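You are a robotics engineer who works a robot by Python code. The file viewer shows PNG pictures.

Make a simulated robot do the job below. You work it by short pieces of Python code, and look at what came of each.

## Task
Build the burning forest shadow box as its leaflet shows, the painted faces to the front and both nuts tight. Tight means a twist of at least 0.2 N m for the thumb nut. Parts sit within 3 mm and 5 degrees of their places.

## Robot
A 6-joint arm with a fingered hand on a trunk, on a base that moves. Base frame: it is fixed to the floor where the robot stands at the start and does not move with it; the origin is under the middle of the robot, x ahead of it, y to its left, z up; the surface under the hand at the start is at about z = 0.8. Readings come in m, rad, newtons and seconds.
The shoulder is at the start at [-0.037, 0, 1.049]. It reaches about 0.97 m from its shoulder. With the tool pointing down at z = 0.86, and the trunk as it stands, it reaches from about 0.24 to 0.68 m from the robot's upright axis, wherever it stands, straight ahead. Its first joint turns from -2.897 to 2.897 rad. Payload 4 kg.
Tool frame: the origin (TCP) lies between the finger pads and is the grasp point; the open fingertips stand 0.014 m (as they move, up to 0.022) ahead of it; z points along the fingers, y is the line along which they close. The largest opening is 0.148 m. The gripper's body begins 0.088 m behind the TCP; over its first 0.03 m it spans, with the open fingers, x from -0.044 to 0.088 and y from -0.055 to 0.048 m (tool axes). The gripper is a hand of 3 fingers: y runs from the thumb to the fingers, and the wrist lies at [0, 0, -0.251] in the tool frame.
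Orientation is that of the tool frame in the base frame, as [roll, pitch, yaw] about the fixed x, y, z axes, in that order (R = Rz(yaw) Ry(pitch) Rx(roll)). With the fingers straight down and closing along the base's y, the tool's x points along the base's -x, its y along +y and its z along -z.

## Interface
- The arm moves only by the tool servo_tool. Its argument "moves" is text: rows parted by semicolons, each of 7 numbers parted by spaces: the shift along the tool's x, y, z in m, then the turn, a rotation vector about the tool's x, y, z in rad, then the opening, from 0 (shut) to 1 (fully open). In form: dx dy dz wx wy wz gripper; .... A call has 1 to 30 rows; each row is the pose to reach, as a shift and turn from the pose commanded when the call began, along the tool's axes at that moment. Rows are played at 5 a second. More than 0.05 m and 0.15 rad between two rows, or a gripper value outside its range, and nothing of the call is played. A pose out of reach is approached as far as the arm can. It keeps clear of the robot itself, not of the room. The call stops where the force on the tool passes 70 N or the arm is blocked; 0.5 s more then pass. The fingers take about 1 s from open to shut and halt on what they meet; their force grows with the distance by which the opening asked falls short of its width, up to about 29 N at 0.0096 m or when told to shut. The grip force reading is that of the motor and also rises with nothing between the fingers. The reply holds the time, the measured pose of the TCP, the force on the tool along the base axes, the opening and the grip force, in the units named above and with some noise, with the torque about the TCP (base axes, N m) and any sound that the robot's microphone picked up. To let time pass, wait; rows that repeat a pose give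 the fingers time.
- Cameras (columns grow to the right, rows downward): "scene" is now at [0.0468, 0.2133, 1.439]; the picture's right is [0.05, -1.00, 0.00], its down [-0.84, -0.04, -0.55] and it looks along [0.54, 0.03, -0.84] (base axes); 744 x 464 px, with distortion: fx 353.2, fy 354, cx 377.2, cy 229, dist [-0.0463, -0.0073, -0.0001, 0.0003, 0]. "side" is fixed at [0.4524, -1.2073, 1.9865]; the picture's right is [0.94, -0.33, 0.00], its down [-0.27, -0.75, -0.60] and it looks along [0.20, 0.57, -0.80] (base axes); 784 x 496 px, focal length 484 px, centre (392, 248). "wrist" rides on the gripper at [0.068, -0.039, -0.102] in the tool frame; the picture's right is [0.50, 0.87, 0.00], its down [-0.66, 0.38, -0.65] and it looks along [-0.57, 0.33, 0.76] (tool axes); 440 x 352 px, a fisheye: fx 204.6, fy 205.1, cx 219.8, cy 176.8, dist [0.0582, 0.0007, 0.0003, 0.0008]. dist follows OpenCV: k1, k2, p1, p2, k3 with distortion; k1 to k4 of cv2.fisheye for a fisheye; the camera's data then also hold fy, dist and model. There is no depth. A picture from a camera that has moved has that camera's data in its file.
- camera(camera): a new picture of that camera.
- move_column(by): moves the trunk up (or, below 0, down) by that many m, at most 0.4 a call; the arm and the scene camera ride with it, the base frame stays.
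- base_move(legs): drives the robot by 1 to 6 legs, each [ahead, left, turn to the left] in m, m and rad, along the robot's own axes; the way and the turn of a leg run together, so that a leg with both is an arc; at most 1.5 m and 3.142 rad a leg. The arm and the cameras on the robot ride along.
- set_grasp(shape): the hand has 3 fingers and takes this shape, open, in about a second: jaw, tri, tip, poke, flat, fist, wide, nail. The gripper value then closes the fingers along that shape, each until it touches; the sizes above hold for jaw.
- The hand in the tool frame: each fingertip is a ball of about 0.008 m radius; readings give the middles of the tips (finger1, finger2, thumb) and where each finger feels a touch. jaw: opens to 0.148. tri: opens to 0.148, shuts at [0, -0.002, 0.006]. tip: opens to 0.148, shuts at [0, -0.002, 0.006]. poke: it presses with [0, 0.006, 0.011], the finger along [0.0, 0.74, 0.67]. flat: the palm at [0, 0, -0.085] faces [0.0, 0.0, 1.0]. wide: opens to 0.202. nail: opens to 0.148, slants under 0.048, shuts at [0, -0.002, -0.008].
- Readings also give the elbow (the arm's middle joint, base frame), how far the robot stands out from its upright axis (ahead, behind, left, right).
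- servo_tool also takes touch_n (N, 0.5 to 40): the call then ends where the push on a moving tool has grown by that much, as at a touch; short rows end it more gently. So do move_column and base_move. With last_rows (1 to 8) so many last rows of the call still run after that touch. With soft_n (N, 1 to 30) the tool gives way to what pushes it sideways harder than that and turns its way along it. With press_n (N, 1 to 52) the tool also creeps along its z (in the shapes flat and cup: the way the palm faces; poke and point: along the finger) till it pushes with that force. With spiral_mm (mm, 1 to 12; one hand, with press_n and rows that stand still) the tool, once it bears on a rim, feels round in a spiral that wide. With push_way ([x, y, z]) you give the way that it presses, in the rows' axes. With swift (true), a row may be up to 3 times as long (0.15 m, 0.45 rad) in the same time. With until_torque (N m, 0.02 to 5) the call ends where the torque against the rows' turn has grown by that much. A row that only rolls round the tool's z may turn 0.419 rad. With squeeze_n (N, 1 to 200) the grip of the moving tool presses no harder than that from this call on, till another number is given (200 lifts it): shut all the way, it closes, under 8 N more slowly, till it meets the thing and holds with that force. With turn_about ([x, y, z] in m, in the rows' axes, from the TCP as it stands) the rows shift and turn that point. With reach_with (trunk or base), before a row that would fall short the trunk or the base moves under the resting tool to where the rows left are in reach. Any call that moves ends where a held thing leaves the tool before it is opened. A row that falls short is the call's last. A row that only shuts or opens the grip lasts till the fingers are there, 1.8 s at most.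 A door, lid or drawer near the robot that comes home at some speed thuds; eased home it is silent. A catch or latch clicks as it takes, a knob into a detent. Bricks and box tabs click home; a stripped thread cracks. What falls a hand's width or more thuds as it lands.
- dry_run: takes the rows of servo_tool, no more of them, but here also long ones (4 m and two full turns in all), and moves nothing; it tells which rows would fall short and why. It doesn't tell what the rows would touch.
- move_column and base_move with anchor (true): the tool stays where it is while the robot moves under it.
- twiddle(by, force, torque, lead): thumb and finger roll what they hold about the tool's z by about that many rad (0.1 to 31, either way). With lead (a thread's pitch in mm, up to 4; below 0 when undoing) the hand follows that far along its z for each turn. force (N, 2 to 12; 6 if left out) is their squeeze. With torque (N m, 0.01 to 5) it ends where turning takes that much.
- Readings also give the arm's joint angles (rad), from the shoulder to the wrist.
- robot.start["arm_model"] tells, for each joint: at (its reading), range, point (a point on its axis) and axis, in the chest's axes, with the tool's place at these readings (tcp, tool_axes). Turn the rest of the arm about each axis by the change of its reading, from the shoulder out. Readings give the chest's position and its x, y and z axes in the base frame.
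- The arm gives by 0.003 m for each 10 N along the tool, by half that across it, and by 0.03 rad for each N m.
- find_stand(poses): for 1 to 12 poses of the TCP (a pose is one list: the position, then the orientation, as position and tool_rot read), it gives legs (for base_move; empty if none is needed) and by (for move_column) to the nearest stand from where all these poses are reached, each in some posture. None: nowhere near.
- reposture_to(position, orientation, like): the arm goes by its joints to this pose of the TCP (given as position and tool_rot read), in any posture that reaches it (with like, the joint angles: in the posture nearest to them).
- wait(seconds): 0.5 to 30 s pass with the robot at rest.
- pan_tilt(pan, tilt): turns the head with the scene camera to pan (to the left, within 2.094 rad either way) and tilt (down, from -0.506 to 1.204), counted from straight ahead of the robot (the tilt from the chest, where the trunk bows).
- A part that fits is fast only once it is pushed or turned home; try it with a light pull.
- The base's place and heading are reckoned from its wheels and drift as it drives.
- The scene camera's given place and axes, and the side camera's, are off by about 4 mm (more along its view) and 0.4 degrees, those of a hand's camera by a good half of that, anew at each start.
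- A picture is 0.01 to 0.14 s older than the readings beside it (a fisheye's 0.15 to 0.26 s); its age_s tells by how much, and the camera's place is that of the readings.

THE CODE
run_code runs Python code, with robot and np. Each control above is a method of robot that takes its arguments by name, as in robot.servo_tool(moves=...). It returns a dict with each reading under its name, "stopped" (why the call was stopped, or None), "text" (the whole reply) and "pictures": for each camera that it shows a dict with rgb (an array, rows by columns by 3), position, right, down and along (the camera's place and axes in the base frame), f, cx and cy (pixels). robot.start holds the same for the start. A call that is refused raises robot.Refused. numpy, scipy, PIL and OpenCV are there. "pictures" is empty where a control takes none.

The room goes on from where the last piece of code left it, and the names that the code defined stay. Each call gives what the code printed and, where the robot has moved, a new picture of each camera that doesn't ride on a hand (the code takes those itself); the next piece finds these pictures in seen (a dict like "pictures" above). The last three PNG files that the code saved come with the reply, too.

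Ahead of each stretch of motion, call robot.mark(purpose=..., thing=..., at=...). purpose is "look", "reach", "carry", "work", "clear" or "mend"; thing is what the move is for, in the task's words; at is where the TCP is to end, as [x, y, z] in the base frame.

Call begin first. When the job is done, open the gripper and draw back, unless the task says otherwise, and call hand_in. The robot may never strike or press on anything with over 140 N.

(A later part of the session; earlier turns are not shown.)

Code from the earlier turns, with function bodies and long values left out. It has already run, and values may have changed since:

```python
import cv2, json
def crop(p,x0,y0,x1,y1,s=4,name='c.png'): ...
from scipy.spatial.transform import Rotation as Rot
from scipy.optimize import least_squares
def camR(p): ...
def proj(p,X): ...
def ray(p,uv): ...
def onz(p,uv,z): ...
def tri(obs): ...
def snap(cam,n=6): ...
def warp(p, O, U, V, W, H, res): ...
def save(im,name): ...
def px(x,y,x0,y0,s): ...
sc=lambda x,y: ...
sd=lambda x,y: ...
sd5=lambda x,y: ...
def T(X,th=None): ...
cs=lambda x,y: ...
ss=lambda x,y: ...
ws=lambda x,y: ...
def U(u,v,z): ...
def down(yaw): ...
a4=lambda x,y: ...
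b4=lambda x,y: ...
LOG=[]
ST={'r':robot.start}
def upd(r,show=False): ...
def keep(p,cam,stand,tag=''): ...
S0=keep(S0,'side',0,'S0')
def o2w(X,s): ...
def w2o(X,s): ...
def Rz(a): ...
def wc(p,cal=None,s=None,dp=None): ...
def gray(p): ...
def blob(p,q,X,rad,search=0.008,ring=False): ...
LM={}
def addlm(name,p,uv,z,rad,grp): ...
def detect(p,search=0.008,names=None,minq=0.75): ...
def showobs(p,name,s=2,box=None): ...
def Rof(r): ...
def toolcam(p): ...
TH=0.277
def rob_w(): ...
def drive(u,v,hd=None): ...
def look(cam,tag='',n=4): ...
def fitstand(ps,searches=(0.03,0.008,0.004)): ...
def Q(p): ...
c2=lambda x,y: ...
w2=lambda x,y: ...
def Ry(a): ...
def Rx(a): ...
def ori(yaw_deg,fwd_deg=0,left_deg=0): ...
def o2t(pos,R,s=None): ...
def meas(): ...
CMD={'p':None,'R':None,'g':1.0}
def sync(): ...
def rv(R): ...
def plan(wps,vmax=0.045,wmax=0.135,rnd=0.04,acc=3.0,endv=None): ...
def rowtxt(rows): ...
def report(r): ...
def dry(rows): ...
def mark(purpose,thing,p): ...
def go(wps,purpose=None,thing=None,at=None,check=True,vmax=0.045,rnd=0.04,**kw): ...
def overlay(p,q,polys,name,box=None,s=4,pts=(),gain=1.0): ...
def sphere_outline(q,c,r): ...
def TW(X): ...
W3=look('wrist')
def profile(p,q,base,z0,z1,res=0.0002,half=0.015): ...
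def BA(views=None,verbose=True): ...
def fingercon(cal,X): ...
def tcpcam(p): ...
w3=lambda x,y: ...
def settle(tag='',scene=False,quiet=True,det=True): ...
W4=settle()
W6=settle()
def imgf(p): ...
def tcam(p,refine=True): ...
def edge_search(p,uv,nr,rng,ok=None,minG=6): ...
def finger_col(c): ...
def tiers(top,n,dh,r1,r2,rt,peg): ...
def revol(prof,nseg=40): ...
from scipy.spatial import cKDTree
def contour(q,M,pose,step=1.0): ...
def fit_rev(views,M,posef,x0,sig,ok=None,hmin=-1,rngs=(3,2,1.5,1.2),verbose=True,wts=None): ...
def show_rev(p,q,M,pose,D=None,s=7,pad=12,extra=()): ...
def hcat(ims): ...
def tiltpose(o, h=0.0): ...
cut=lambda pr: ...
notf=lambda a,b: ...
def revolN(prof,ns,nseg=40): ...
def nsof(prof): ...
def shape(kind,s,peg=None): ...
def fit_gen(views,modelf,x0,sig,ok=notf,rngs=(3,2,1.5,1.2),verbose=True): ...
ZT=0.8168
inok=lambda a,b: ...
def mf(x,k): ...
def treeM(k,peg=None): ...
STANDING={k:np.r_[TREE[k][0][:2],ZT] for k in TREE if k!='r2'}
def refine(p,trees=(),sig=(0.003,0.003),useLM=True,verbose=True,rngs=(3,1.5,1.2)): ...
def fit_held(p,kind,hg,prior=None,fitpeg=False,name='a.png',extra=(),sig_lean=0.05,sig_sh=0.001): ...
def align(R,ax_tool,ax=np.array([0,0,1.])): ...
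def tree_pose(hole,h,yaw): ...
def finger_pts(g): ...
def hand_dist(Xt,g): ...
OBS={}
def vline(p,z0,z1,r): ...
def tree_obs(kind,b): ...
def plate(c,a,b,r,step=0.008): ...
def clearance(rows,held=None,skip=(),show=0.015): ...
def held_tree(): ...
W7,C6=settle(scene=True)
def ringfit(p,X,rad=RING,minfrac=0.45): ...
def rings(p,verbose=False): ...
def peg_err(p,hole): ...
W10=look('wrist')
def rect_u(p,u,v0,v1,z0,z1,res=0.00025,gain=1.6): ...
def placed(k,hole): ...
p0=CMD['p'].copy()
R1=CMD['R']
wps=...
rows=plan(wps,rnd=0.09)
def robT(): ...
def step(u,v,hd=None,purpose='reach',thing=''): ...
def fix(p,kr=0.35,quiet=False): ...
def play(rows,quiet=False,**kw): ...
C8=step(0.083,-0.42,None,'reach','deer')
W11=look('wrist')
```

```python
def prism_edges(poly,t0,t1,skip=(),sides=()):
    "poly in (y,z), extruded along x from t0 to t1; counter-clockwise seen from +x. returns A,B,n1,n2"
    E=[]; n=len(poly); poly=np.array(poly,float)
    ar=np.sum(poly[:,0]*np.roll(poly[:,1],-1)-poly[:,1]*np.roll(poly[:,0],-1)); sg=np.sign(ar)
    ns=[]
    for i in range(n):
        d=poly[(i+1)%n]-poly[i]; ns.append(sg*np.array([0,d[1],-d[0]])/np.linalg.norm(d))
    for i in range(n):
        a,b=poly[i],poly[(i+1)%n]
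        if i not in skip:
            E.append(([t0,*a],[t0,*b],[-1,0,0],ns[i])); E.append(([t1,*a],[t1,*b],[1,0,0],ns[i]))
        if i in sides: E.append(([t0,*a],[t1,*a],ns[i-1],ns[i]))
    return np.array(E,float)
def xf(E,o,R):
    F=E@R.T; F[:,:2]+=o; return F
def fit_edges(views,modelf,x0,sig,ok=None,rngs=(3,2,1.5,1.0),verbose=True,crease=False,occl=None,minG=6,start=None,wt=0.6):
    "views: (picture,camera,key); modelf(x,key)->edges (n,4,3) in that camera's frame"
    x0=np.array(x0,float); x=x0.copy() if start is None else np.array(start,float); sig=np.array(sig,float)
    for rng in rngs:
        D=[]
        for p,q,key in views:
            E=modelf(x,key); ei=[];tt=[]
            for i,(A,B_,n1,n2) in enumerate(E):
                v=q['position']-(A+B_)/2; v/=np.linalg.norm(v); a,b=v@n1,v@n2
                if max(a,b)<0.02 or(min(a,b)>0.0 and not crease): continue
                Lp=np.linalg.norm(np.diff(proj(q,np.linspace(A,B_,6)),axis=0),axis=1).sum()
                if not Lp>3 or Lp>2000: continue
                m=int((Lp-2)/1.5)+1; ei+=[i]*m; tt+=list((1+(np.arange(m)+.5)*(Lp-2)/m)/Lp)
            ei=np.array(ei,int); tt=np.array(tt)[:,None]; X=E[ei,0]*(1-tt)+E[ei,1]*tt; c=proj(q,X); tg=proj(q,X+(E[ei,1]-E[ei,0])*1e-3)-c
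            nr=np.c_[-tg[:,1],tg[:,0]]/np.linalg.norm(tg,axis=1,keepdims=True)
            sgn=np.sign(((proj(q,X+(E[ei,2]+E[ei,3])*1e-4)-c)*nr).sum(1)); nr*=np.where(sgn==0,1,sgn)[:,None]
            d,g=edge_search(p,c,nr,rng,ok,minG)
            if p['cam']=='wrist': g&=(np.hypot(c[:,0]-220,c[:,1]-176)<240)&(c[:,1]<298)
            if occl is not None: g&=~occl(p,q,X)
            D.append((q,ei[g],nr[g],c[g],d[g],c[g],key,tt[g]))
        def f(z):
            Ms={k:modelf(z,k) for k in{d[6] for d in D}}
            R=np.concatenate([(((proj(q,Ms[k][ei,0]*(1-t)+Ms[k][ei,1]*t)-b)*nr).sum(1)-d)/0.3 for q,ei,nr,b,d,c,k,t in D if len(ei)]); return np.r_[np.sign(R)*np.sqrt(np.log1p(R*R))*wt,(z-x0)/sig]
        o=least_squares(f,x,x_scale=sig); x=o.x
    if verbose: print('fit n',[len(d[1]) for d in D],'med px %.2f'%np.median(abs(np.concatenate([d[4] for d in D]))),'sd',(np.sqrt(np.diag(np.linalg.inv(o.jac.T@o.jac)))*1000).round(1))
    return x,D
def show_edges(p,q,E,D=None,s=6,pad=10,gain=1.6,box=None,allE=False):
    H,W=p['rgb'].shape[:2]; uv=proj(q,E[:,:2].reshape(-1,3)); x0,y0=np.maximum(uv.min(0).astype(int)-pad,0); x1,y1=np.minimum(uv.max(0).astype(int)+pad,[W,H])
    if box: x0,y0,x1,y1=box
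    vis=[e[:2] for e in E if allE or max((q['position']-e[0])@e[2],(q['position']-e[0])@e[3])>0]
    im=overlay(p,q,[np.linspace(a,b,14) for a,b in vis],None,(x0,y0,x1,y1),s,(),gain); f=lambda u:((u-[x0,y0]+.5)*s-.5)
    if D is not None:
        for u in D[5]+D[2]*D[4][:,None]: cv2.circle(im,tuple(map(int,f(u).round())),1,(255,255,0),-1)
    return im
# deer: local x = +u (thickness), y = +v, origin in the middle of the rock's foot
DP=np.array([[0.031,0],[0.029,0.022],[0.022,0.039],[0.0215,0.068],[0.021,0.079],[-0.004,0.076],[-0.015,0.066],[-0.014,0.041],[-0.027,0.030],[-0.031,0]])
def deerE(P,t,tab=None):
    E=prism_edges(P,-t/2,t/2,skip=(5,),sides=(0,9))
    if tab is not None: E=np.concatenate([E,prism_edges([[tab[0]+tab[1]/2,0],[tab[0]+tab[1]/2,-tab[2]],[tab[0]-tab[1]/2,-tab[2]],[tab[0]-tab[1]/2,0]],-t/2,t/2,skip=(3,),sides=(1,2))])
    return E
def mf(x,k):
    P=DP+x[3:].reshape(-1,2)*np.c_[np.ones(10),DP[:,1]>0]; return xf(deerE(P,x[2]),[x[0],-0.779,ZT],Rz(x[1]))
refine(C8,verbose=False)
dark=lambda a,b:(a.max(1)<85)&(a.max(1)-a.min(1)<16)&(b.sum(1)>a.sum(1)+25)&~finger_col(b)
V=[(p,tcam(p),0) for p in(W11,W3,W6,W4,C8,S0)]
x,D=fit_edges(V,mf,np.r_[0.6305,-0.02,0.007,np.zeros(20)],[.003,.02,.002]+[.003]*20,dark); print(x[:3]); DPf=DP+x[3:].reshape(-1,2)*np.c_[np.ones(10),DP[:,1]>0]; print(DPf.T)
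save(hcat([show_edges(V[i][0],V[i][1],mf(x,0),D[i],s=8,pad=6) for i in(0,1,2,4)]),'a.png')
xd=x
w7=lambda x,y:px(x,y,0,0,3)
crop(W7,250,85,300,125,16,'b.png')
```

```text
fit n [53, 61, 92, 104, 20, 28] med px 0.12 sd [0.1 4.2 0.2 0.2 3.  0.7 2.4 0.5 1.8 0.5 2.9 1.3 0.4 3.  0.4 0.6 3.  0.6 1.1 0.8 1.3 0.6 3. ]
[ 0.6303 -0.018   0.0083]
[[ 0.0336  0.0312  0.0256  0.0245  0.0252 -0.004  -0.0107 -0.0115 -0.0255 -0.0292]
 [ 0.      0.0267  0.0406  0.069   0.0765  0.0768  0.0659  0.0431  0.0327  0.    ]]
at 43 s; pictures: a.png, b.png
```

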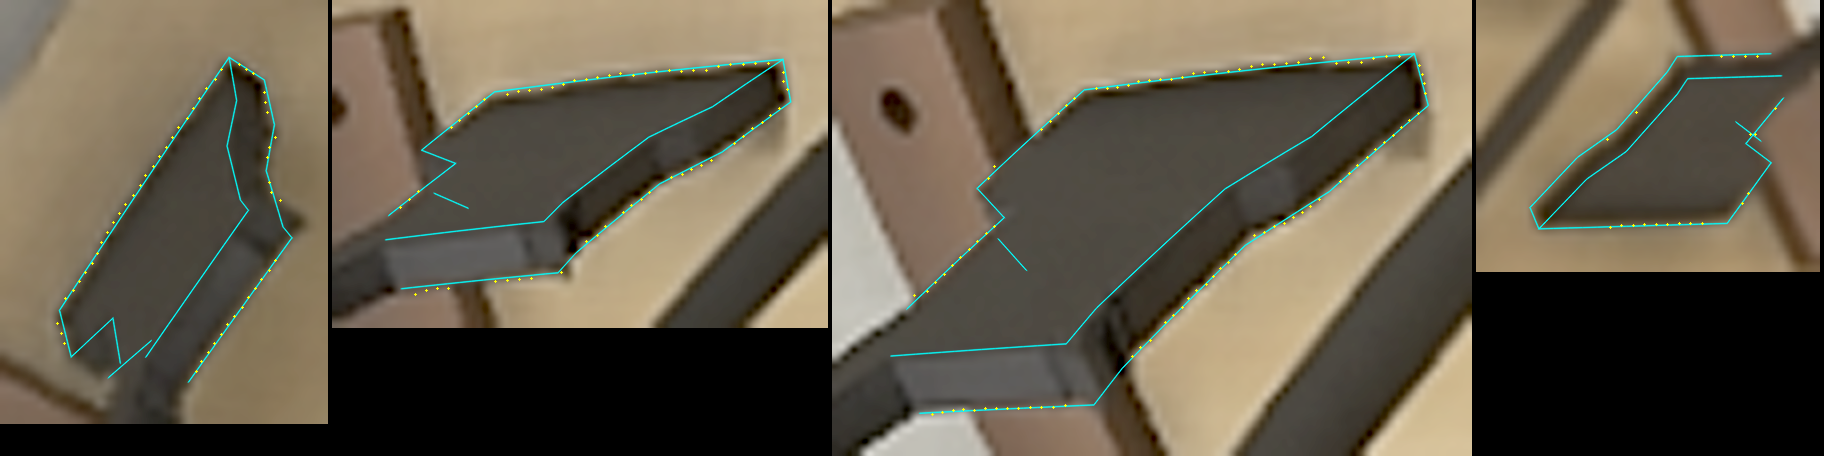

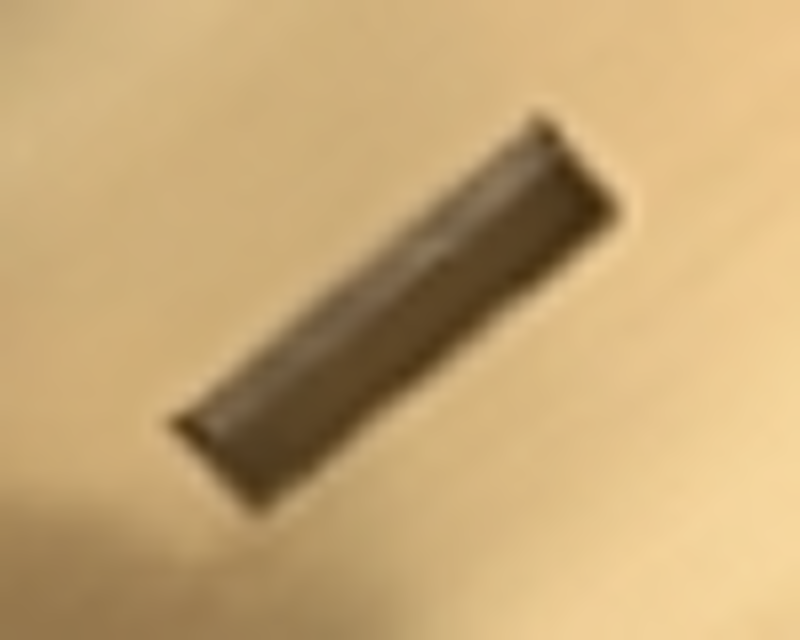

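```python
ZB=LM['oL']['X'][2]
cs_=np.array([onz(tcam(W7),px(x,y,250,85,16),ZB) for x,y in[(540,110),(623,212),(260,520),(166,424)]]); print(cs_,cs_.mean(0))
SLOT=cs_.mean(0)
hb=np.array([T(LM[n]['X']) for n in('kL1','kL2','kR','gF')]); BYAW=-np.polyfit(hb[:,1],hb[:,0],1)[0]; print('box yaw',BYAW,{n:T(LM[n]['X']) for n in LM if LM[n]['grp']=='box'})
DPf[:,0]-=0.0022; DEER0=np.array([0.6303,-0.7768,ZT])
pts=[];  
from matplotlib.path import Path
outl=np.array([[0.031,0],[0.029,0.027],[0.023,0.04],[0.023,0.08],[0.0,0.077],[0.0,0.116],[-0.03,0.116],[-0.031,0.08],[-0.013,0.066],[-0.0137,0.043],[-0.028,0.033],[-0.031,0]])
g=np.mgrid[-0.032:0.032:0.003,0:0.12:0.003].reshape(2,-1).T; g=g[Path(outl).contains_points(g)]; DEERPTS=np.c_[0*g[:,0],g]
OBS['deer']=(DEERPTS+DEER0,np.full(len(g),0.004))
fix(W11)
Rg=ori(-91); pg=np.array([0.6355,-0.7722,0.879])
rows=plan([([0.6355,-0.7722,0.97],Rg,0.27),(pg,Rg)],vmax=0.03); clearance(rows,show=0.03); print(len(rows))
```

```text
[[0.5091 0.3752 0.8246]
 [0.518  0.3754 0.8246]
 [0.5189 0.3446 0.8246]
 [0.5095 0.3443 0.8246]] [0.5139 0.3599 0.8246]
box yaw 0.010846099577647938 {'oL': array([0.4816, 0.4164, 0.8246]), 'oR': array([0.4826, 0.3125, 0.8246]), 'gL': array([0.4495, 0.4442, 0.8246]), 'kM': array([0.4498, 0.4022, 0.8246]), 'gR': array([0.4507, 0.2942, 0.8246]), 'kL1': array([0.4172, 0.4618, 0.8246]), 'kL2': array([0.4177, 0.4237, 0.8246]), 'kR': array([0.4187, 0.322 , 0.8246]), 'gF': array([0.4192, 0.284 , 0.8246])}
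Traceback (most recent call last):
  File "code41", line 8, in <module>
    from matplotlib.path import Path
ModuleNotFoundError: No module named 'matplotlib'
at 43 s; pictures: none, as the robot has not moved
```

```python
outl=np.array([[0.031,0],[0.029,0.027],[0.023,0.04],[0.023,0.08],[0.0,0.077],[0.0,0.116],[-0.03,0.116],[-0.031,0.08],[-0.013,0.066],[-0.0137,0.043],[-0.028,0.033],[-0.031,0]])
g=np.mgrid[-0.032:0.032:0.003,0:0.12:0.003].reshape(2,-1).T; g=g[[cv2.pointPolygonTest(np.float32(outl*1000),(float(a*1000),float(b*1000)),True)>2 for a,b in g]]; DEERPTS=np.c_[0*g[:,0],g]
OBS['deer']=(DEERPTS+DEER0,np.full(len(g),0.004))
fix(W11)
Rg=ori(-91); pg=np.array([0.6365,-0.7722,0.879])
rows=plan([([0.6365,-0.7722,0.97],Rg,0.3),(pg,Rg)],vmax=0.03)
if clearance(rows,show=0.03)>0.002:
    mark('reach','deer',pg); r=play(rows)
    W12=settle(); refine(W12,['k4','g3'],useLM=True); print(tcpcam(W12)[0]); overlay(W12,tcam(W12),[e[:2] for e in xf(deerE(DPf,0.0083),DEER0,Rz(-0.018))],'a.png',None,2.5,[],1.4);
```

```text
cam-cmd [ 1.8 -6.3  1.2] [-2.1 -1.5 -1.6] tcp [ 0.5981 -0.7723  1.0412]
clear: {'k4': ('4', 'cam', '9/9'), 'deer': ('7', 'f2', '6/9')}
t45.2 meas [ 0.6347 -0.7724  0.8807] d-cmd(mm) [-1.8 -0.2  1.7] rot(mrad) [-2. -1. -2.] F [-0.2  0.4  0.2] M [0.   0.04 0.03] open 0.0416 gf 0.0 
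    joints allow a turn about the tool's z of: [3.491, -2.443]
W23 dp [-5.7 -8.5 -8.7  0.1 -0.5  1.3] sd [1.  1.1 1.6 0.2 0.1 0.1] ['H2']
[ 0.6347 -0.7725  0.8792]
at 46 s; pictures: scene, side, a.png
```

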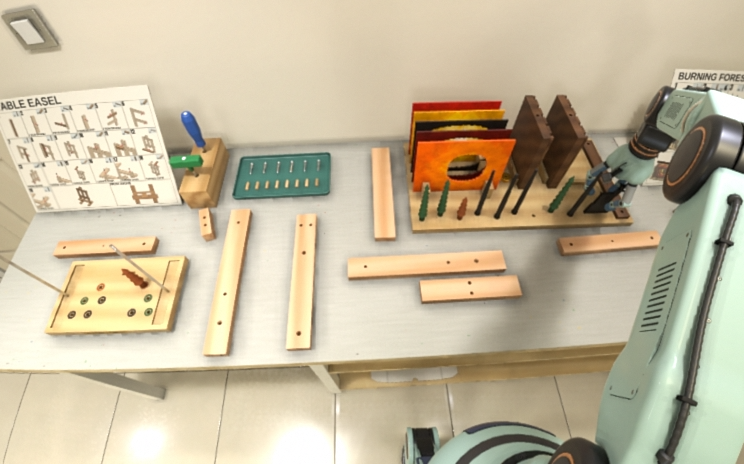

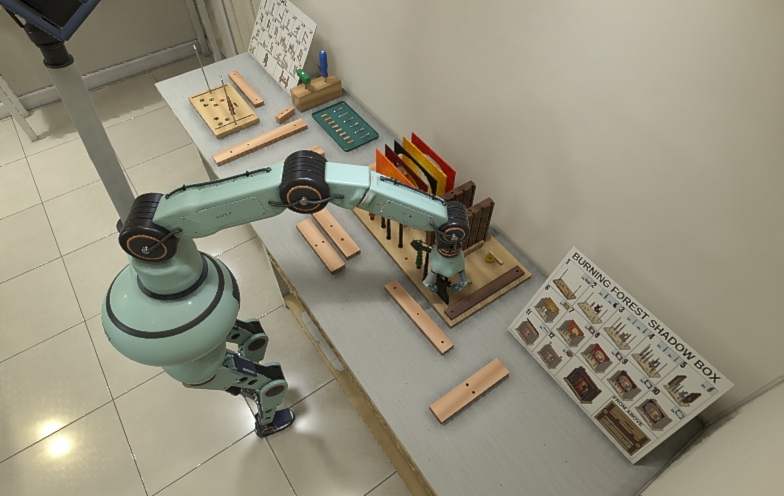

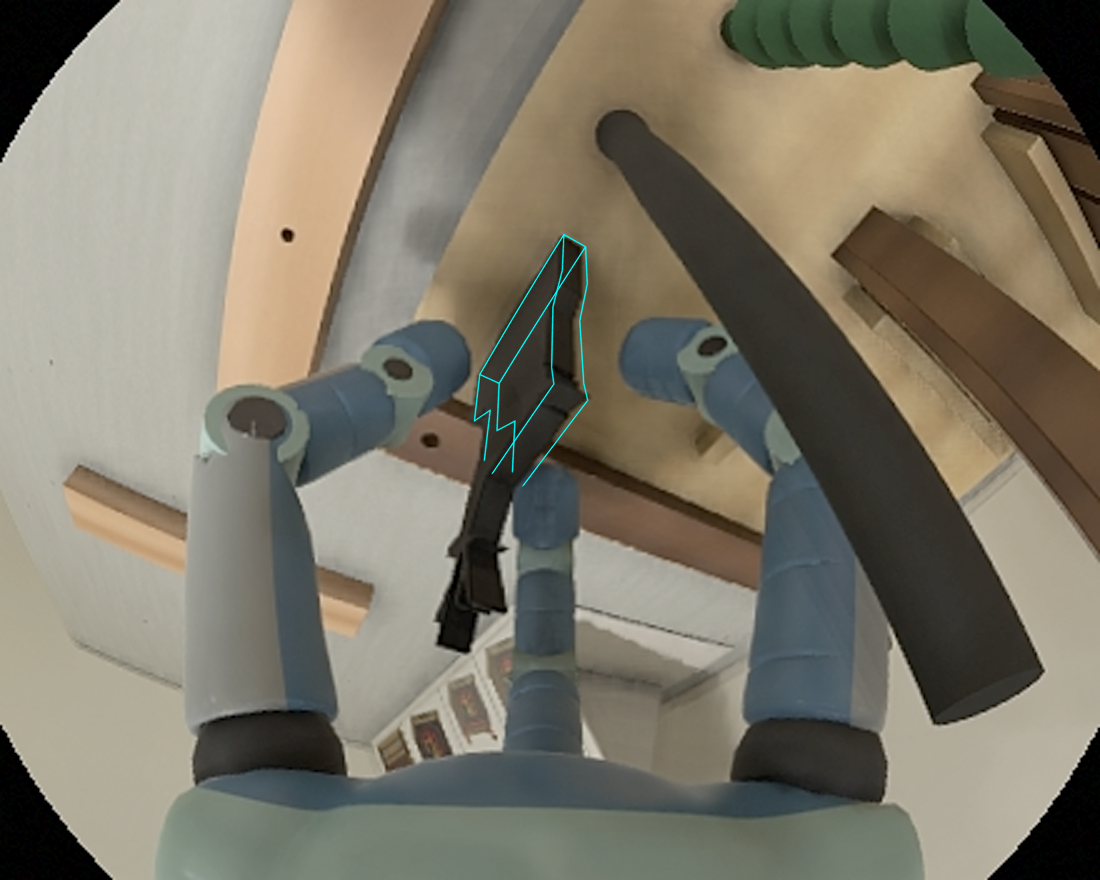

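```python
def fit_part(p,Ef,pose0,sig,ok,pivot=np.array([0,0,0.006]),extra=(),name='a.png',s=6,rngs=(4,2.5,1.5,1.0),crease=False,occl=None,verbose=True,minG=6,box=None,wt=0.6):
    "6-dof pose of a part in the tool frame; sig: shifts and turns along the tool's axes"
    o0,R0=pose0; tc=tcpcam(p)
    def po(x):
        R=Rot.from_rotvec(x[3:6]).as_matrix(); return pivot+x[:3]+R@(o0-pivot),R@R0
    def mf(x,k):
        o,R=po(x); E=xf(Ef(x[6:]),o,R); return E if k==0 else xf(E,*tc)
    V=[(p,toolcam(p),0)]+[(e,tcam(e),1) for e in extra]
    x,D=fit_edges(V,mf,np.zeros(len(sig)),sig,ok,rngs,verbose,crease,occl,minG,wt=wt)
    if verbose: print('change mm',(x[:3]*1000).round(1),'deg',np.degrees(x[3:6]).round(2),'origin',po(x)[0],x[6:])
    if name: save(hcat([show_edges(V[i][0],V[i][1],mf(x,V[i][2]),D[i],s=s if np.isscalar(s) else s[i],box=box if i==0 else None) for i in range(len(V))]),name)
    return po(x),x
def intool(p,o,R):
    a,Rt=tcpcam(p); return (o-a)@Rt,Rt.T@R
W12['dp']=np.zeros(6)
dE=lambda x:deerE(DPf,0.0083)
pose,x=fit_part(W12,dE,intool(W12,DEER0,Rz(-0.018)),[.002]*3+[.004]*3,dark,name=None)
if abs(pose[0][1]+0.004)<0.0015:
    r=play([(CMD['p'],CMD['R'],0.0)],squeeze_n=18)
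    mark('carry','deer',CMD['p']+[0,0,0.035]); r=play(plan([(CMD['p']+[0,0,0.035],)],vmax=0.01))
    W13,C9=settle(scene=True); report(ST['r']); print(ST['r']['fingertips'])
    pose2,x=fit_part(W13,dE,pose,[.002]*3+[.05,.02,.05],dark,box=(160,50,290,270),s=5); crop(C9,560,160,660,240,10,'b.png')
```

```text
fit n [116] med px 0.24 sd [0.3 0.2 0.6 2.1 3.4 2.7]
change mm [-1.7 -1.9  0.5] deg [ 0.13 -0.02 -0.11] origin [-0.0055 -0.0056  0.0622] []
at 46 s; pictures: none, as the robot has not moved
```

```python
pg=CMD['p']+[-0.0018,-0.001,0]; mark('reach','deer',pg)
r=play([(pg,CMD['R'],0.2),(pg,CMD['R'],0.0)],squeeze_n=18)
pose=(pose[0]+[0.001,0.0018,0],pose[1])
mark('carry','deer',CMD['p']+[0,0,0.035]); r=play(plan([(CMD['p']+[0,0,0.035],)],vmax=0.01))
W13,C9=settle(scene=True); report(ST['r']); print(ST['r']['fingertips'])
pose2,x=fit_part(W13,dE,pose,[.002]*3+[.05,.02,.05],dark,box=(160,50,290,270),s=5); crop(C9,560,160,660,240,10,'b.png')
```

```text
t47.3 meas [ 0.6317 -0.7737  0.8801] d-cmd(mm) [-3.  -0.5  1.1] rot(mrad) [-2. -1. -2.] F [0.5 0.4 1. ] M [ 0.01 -0.01  0.  ] open 0.0064 gf 12.4 
    touch: [[0.0046, 0.0008, 0.0064], [-0.0033, 0.0017, 0.006], [-0.0015, -0.0102, 0.0017]]
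    joints allow a turn about the tool's z of: [3.491, -2.443]
t48.8 meas [ 0.6329 -0.7761  0.9144] d-cmd(mm) [-1.8 -2.9  0.4] rot(mrad) [-2. -1. -2.] F [-0.9 -0.2 -1.5] M [ 0.02 -0.02  0.03] open 0.0037 gf 12.1 
    touch: [-, [-0.028, 0.0107, -0.0508], -]
    joints allow a turn about the tool's z of: [3.491, -2.443]
t49.3 meas [ 0.633  -0.776   0.9143] d-cmd(mm) [-1.7 -2.8  0.3] rot(mrad) [-2. -1. -2.] F [-0.3  0.8  0.9] M [ 0.01 -0.02  0.  ] open 0.0036 gf 12.7 
    mean force: [-0.16, -0.15, -0.47]
    touch: [-, [-0.0285, 0.011, -0.0511], -]
[[0.0057, 0.0011, 0.004], [-0.0046, 0.0021, 0.0049], [-0.0006, -0.0086, 0.0051]]
fit n [14] med px 0.38 sd [ 1.   0.6  1.9 12.2 16.2 15. ]
change mm [-0.4  0.6 -0.4] deg [ 1.02 -0.5   2.32] origin [-0.0052 -0.0044  0.0617] []
at 49 s; pictures: scene, side, a.png, b.png
```

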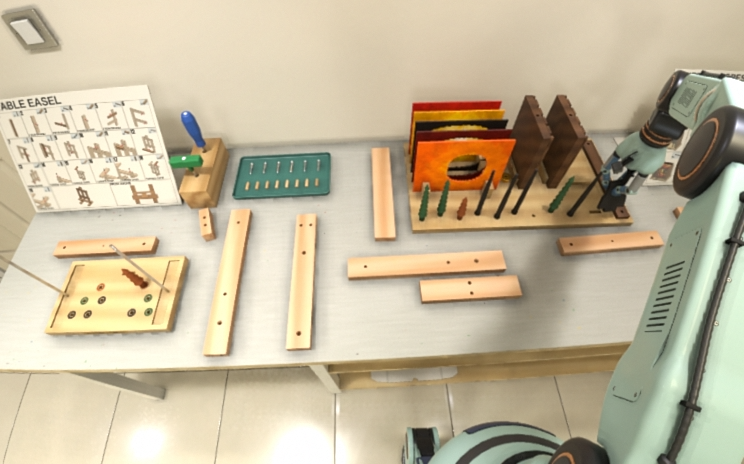

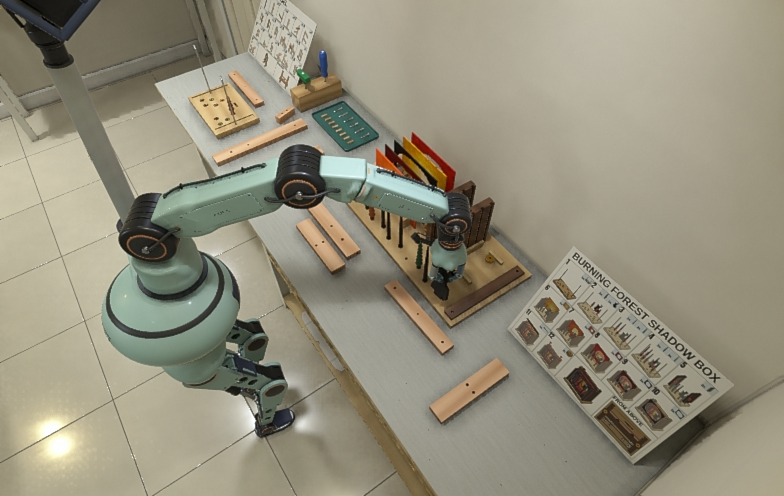

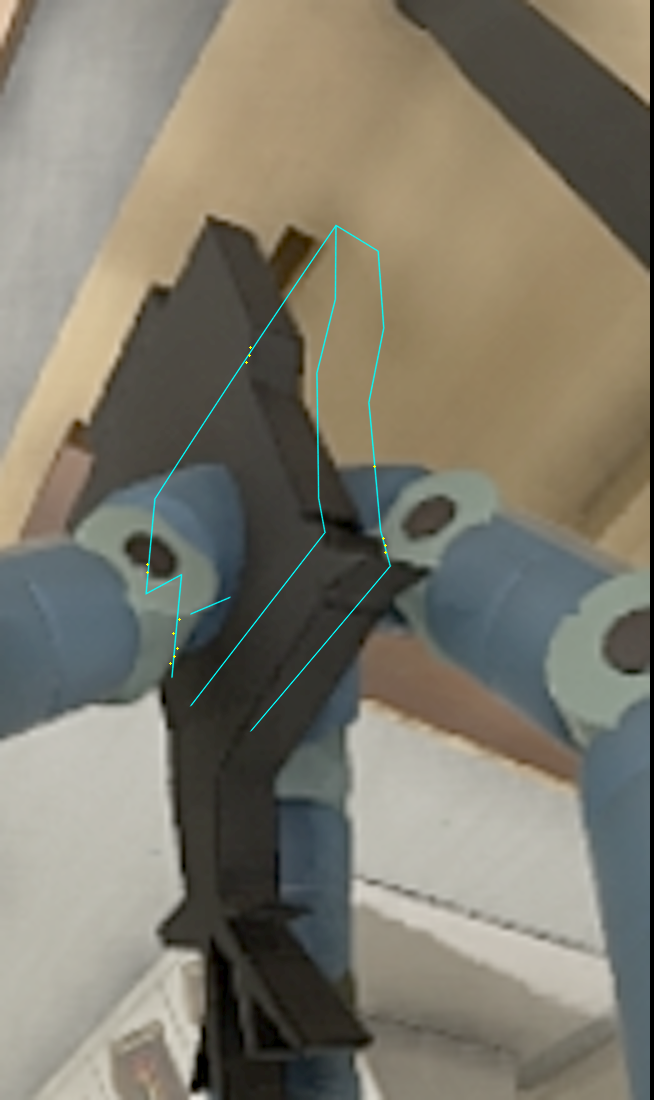

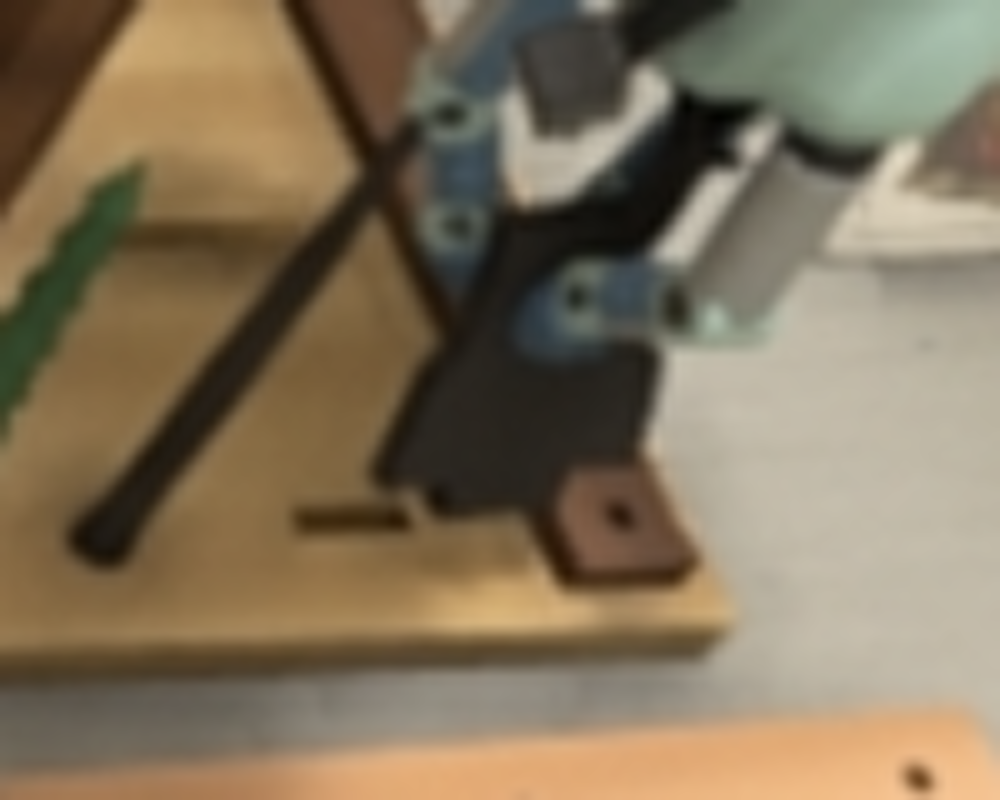

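```python
wz=lambda x,y:px(x,y,160,50,5); cz=lambda x,y:px(x,y,560,160,10)
refine(C9,verbose=False) if detect(C9,0.005) else None
qt=toolcam(W13); tc=tcpcam(W13); qs=tcam(C9)
# hand-picked corners: front-left foot, back-left foot, front-left step, front-left back corner
obs=[([-0.004,0.0314,0],wz(209,214)),([0.004,0.0314,0],wz(255,238)),([-0.004,0.0234,0.0406],wz(250,383)),([0.004,0.029,0.0267],wz(303,338)),([-0.004,0.0225,0.0765],wz(338,560))]
obs2=[([-0.004,0.0314,0],cz(378,487)),([-0.004,-0.0314,0],cz(640,455))]
def f(x):
    R=Rot.from_rotvec(x[3:]).as_matrix(); pv=np.array([0,0,.006]); o=pv+x[:3]+R@(pose[0]-pv); R=R@pose[1]
    return np.r_[np.concatenate([proj(qt,o+R@X)-uv for X,uv in obs]),proj(qs,tc[0]+tc[1]@(o+R@obs2[0][0]))-obs2[0][1],x[:3]/0.01]
o=least_squares(f,[0,0,0,0.3,0,0]); x=o.x; print(x[:3],np.degrees(x[3:]),o.fun.round(1))
R=Rot.from_rotvec(x[3:]).as_matrix(); pv=np.array([0,0,.006]); pose1=(pv+x[:3]+R@(pose[0]-pv),R@pose[1])
dE2=lambda x:deerE(DPf,0.0083,np.array([0,0.03,0.012])+x)
pose2,x=fit_part(W13,dE2,pose1,[.002]*3+[.03]*3+[.002]*3,dark,extra=[C9],box=(160,50,290,270),s=(5,12))
print('tips in deer frame',(np.array(ST['r']['fingertips'])-pose2[0])@pose2[1])
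S2=look('side',n=8); crop(S2,415,240,485,320,12,'c.png')
```

```text
[-0.0016 -0.0058 -0.0075] [15.8465 -7.2273  8.6206] [ 1.3  0.7  0.   1.   0.4 -0.3 -1.7 -2.1  0.3  0.8  0.4  0.7 -0.2 -0.6 -0.7]
fit n [61, 22] med px 0.32 sd [ 0.6  0.4  1.2  7.6  9.3 12.4  1.   1.8  1.8]
change mm [ 1.1  0.8 -0.8] deg [ 0.68  0.34 -1.46] origin [-0.0104 -0.0252  0.0494] [ 0.0002  0.0001 -0.001 ]
tips in deer frame [[0.0103 0.0123 0.0525]
 [0.0129 0.0023 0.0509]
 [0.0022 0.0052 0.048 ]]
at 49 s; pictures: a.png, c.png
```

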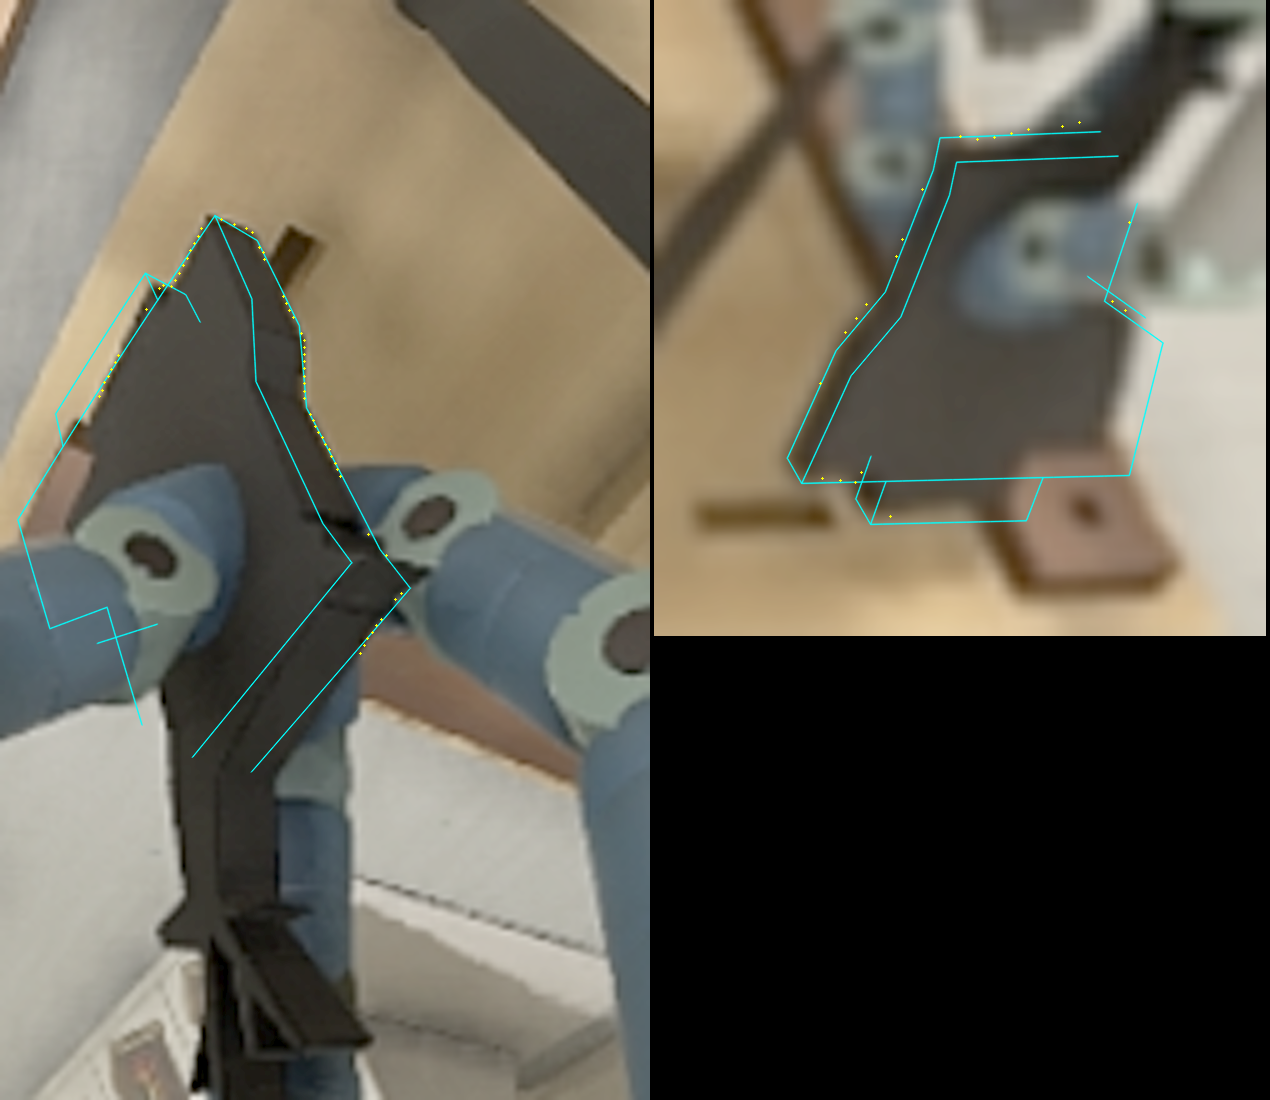

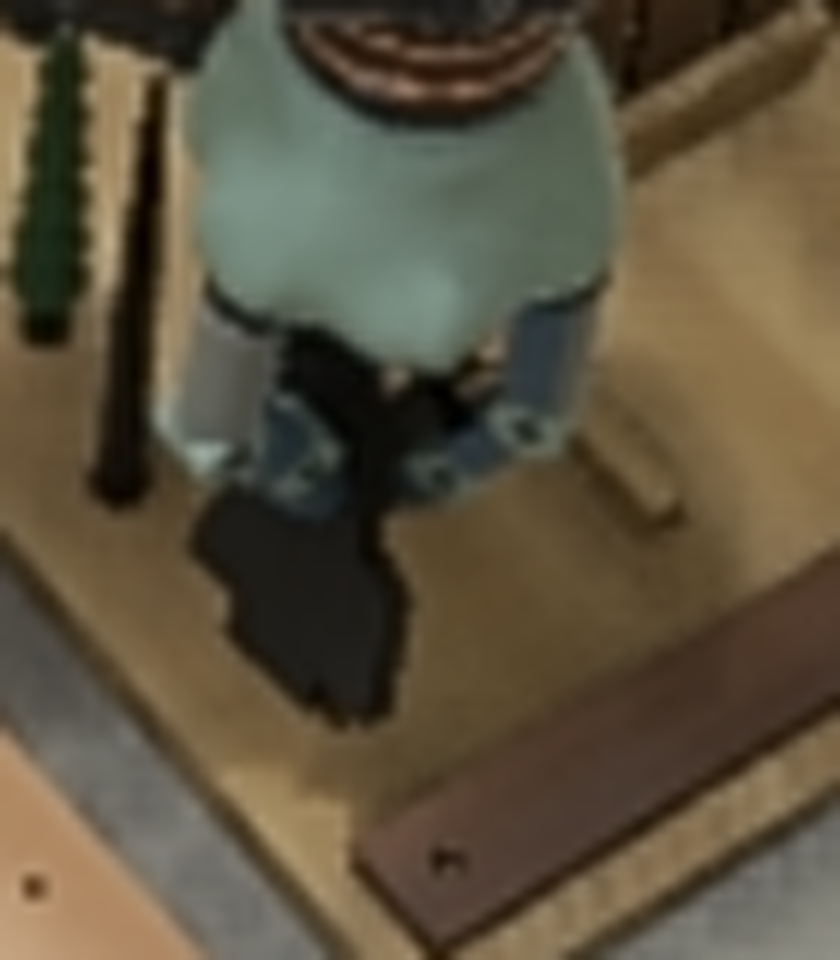

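```python
def boost(p,box,s,lo=10,hi=110):
    x0,y0,x1,y1=box; im=cv2.resize(np.ascontiguousarray(p['rgb'][y0:y1,x0:x1]),None,fx=s,fy=s,interpolation=cv2.INTER_CUBIC)
    return (np.clip((im.astype(float)-lo)/(hi-lo),0,1)*255).astype(np.uint8)
W13b=snap('wrist',16); W13['rgb']=W13b['rgb']
for k in [k for k in W13 if k.startswith('_')]: W13.pop(k)
save(hcat([boost(W12,(165,85,255,270),6),boost(W13,(165,85,255,285),6)]),'a.png')
```

```text
at 49 s; pictures: a.png
```

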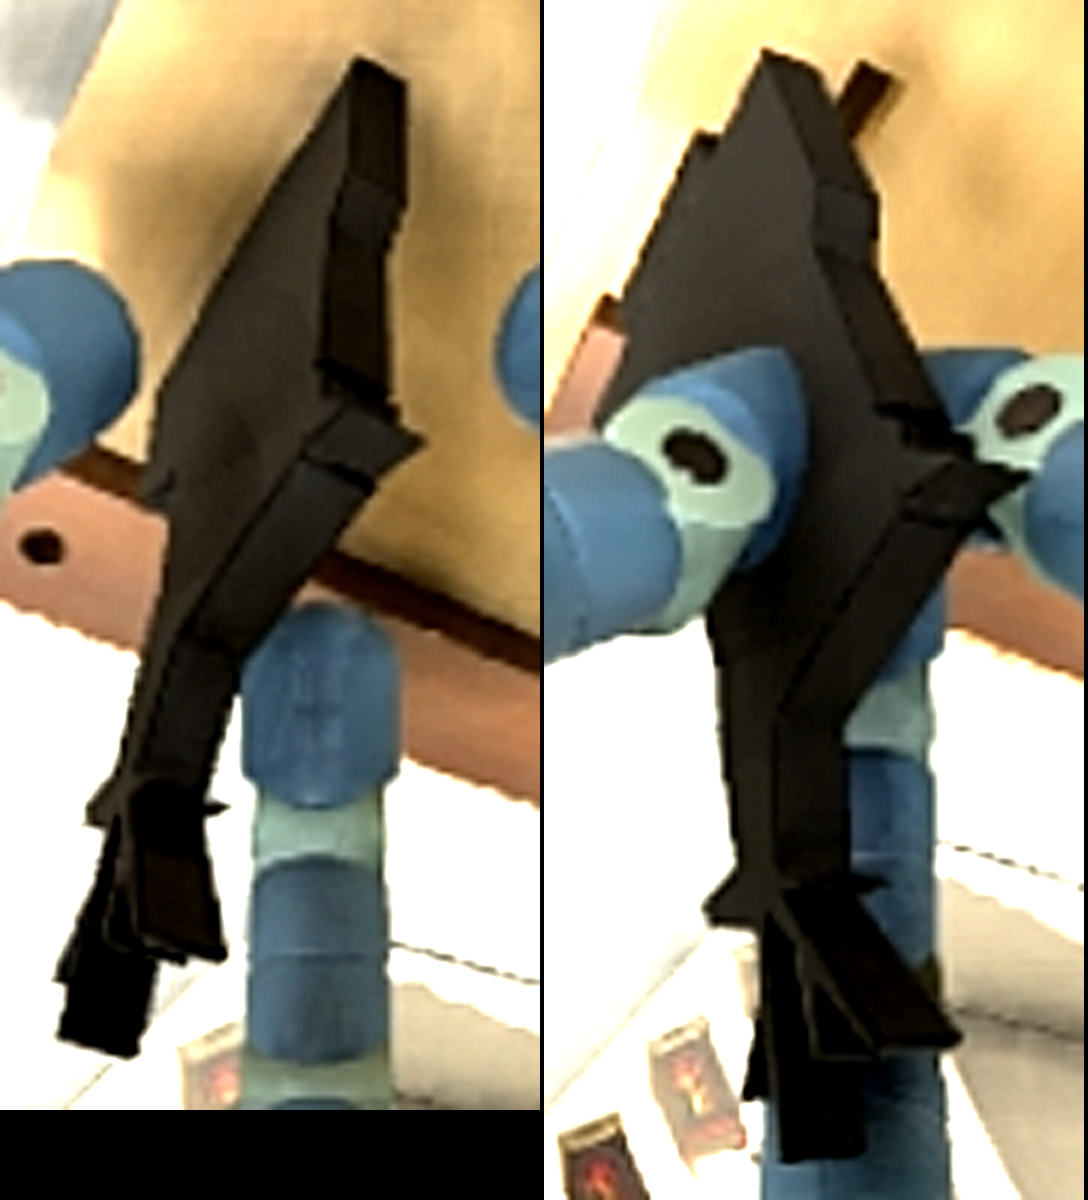

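```python
bz=lambda x,y:px(x,y,165,85,6)
pose12=(pose[0]-[0.001,0.0018,0],pose[1])
C_=[(0,-1,(357,57),(221,48)),(0,1,(407,80),(274,73)),(1,1,(405,205),(334,207)),(2,1,(426,440),(489,476)),(2,-1,(352,402),(411,458)),(3,-1,(176,640),(234,715)),(3,1,(243,660),(299,728)),
(4,-1,(85,822),(160,920)),(5,1,(231,806),(346,882)),(6,1,(226,962),(418,1043)),(7,-1,(58,1040),(237,1160)),(7,1,(138,1057),(321,1155))]
V0=np.array([[0.0314,0],[0.029,0.027],[0.025,0.082],[-0.004,0.077],[-0.03,0.082],[-0.003,0.095],[-0.003,0.115],[-0.02,0.116]]); VS=np.array([[.0005,.0002]]+[[.002,.002]]+[[.004,.004]]*6)
def po(x):
    R=Rot.from_rotvec(x[3:6]).as_matrix(); pv=np.array([0,0,.006]); return pv+x[:3]+R@(pose12[0]-pv),R@pose12[1]
def f(x):
    o,R=po(x); Vv=V0+x[6:].reshape(-1,2); r=[]
    for i,s,a,b in C_:
        X=np.r_[s*0.00415,Vv[i]]; r+=[(proj(qt,pose12[0]+pose12[1]@X)-bz(*a))/.5,(proj(qt,o+R@X)-bz(*b))/.5]
    r.append((proj(qs,tc[0]+tc[1]@(o+R@[-0.004,0.0314,0]))-cz(380,487))/.7)
    return np.r_[np.concatenate(r),x[6:]/VS.ravel()]
o=least_squares(f,np.r_[0,0,0,0.3,0,0,np.zeros(16)],loss='soft_l1'); x=o.x; print(x[:3],np.degrees(x[3:6]),o.fun[:50].round(1),(V0+x[6:].reshape(-1,2)).T)
DV=V0+x[6:].reshape(-1,2); pose1=po(x)
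print('tips in deer frame',(np.array(ST['r']['fingertips'])-pose1[0])@pose1[1],'touch',(np.array([-0.0285,0.011,-0.0511])-pose1[0])@pose1[1])
E=xf(dE2(np.zeros(3)),*pose1)
save(hcat([show_edges(W13,qt,E,s=6),show_edges(C9,qs,xf(E,*tc),s=12),show_edges(S2,tcam(S2),xf(E,*tc),s=12)]),'a.png')
```

```text
[ 0.0002 -0.001  -0.0071] [16.1103 -5.2748 -1.0329] [-0.7 -1.1 -0.3  0.3  0.1  1.   0.7 -0.5 -0.1 -0.8 -0.1  0.3  0.1  0.4  0.7  0.7 -3.4 -0.6 -0.2 -0.8 -1.  -1.6 -2.3  0.6  1.4  1.6  1.  -0.6 -0.9 -1.   0.2
  0.5  0.   0.4  0.  -0.4  0.8  0.1 -0.3  0.1 -0.6 -0.7  0.5  0.2  0.9  1.4 -0.6 -0.5  0.8  1. ] [[ 0.0313  0.0276  0.0271 -0.0061 -0.027  -0.0075 -0.0059 -0.024 ]
 [ 0.      0.0324  0.0789  0.0776  0.0868  0.0946  0.1118  0.1135]]
tips in deer frame [[0.0091 0.0113 0.0524]
 [0.0102 0.0011 0.0509]
 [0.     0.0055 0.0481]] touch [ 0.0029 -0.0279  0.1047]
at 49 s; pictures: a.png
```

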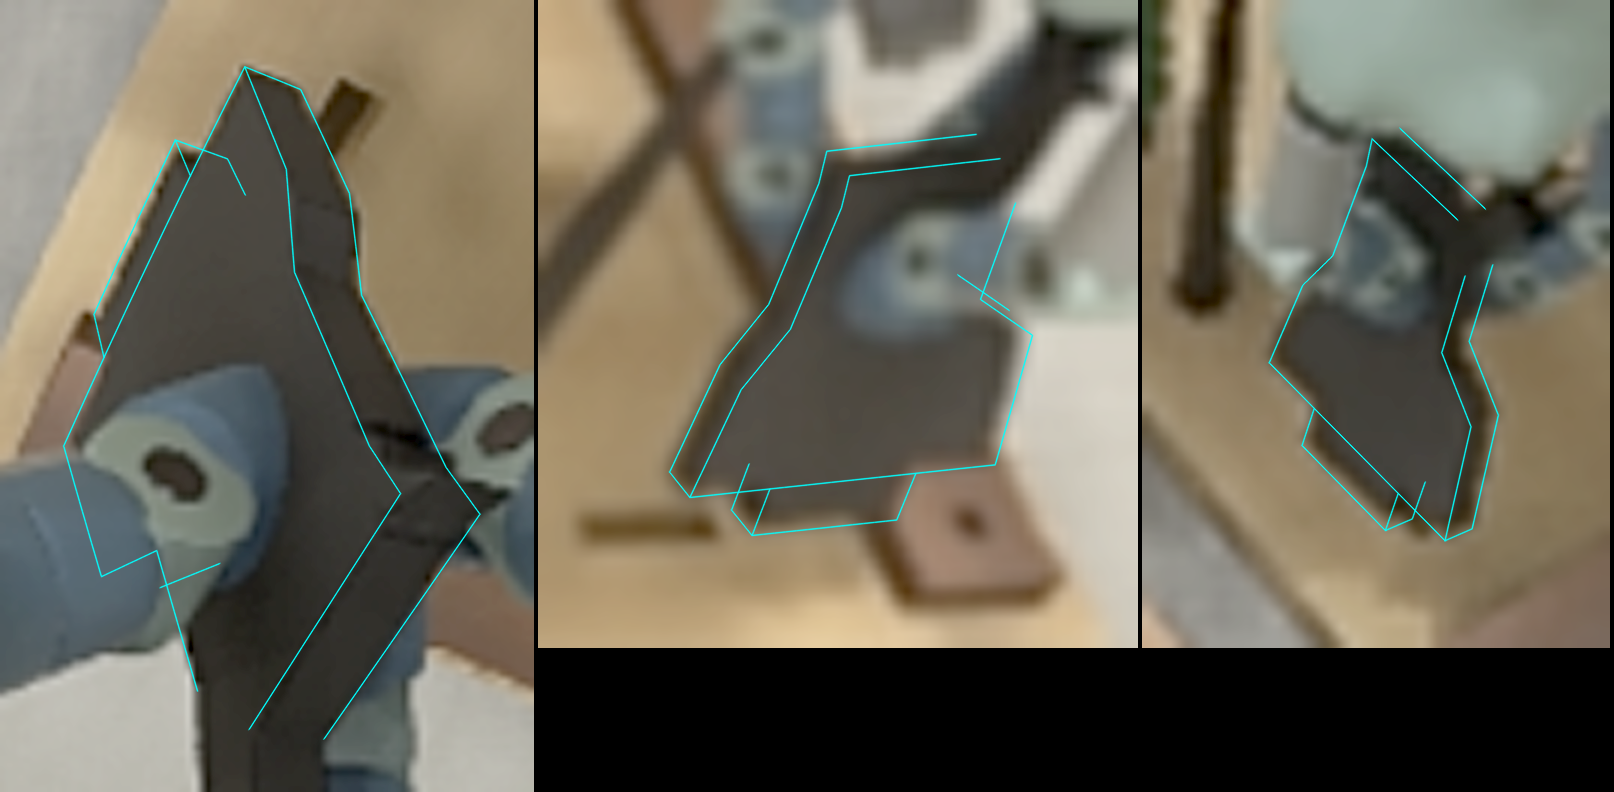

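```python
refine(W13,['k4'],verbose=True,sig=(0.002,0.002)); tc=tcpcam(W13)
pose2,x=fit_part(W13,dE2,pose1,[.002]*3+[.03]*3+[.002]*3,dark,extra=[C9,S2],s=(6,12,12),rngs=(2,1.5,1.0))
TAB=x[6:].copy(); DPOSE=pose2
def part_pose(pose,o,R):
    "TCP pose that puts the held part's frame at o,R"
    Rt=R@pose[1].T; return np.array(o)-Rt@pose[0],Rt
def held_pts(pose,P,r): return cKDTree(P@pose[1].T+pose[0]),np.full(len(P),r)
OBS.pop('deer'); fix(W13)
pD,RD=part_pose(DPOSE,SLOT+[0,0,0.03],Rz(BYAW)); print(pD,RD[:,2])
rows=plan([([0.615,-0.778,0.95],),([0.53,-0.76,0.98],),([0.43,-0.40,0.995],RD),([0.385,0.075,0.995],RD)],vmax=0.04,rnd=0.08)
clearance(rows,held_pts(DPOSE,DEERPTS,0.005),show=0.03); print(len(rows),dry(rows))
```

```text
W24 dp [-2.4  0.4 -1.1  1.1  0.4  0.1] sd [1.  1.1 1.4 0.2 0.1 0.2] ['H2', 'H3']
fit n [99, 28, 33] med px 0.18 sd [0.2 0.1 0.4 3.1 5.1 3.6 0.5 0.9 0.5]
change mm [ 0.4 -0.1 -0.5] deg [-0.16  0.17 -0.67] origin [-0.0102 -0.0216  0.0502] [-0.0003 -0.     -0.001 ]
cam-cmd [ 0.3 -1.4 -1.1] [ 0.2  1.6 -2.9] tcp [ 0.635  -0.7746  0.9129]
[0.5209 0.3649 0.9096] [ 0.276   0.0874 -0.9572]
clear: {'k4': ('19', 'f1', '3/28')}
28 every row is in reach
at 49 s; pictures: scene, side, a.png
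```

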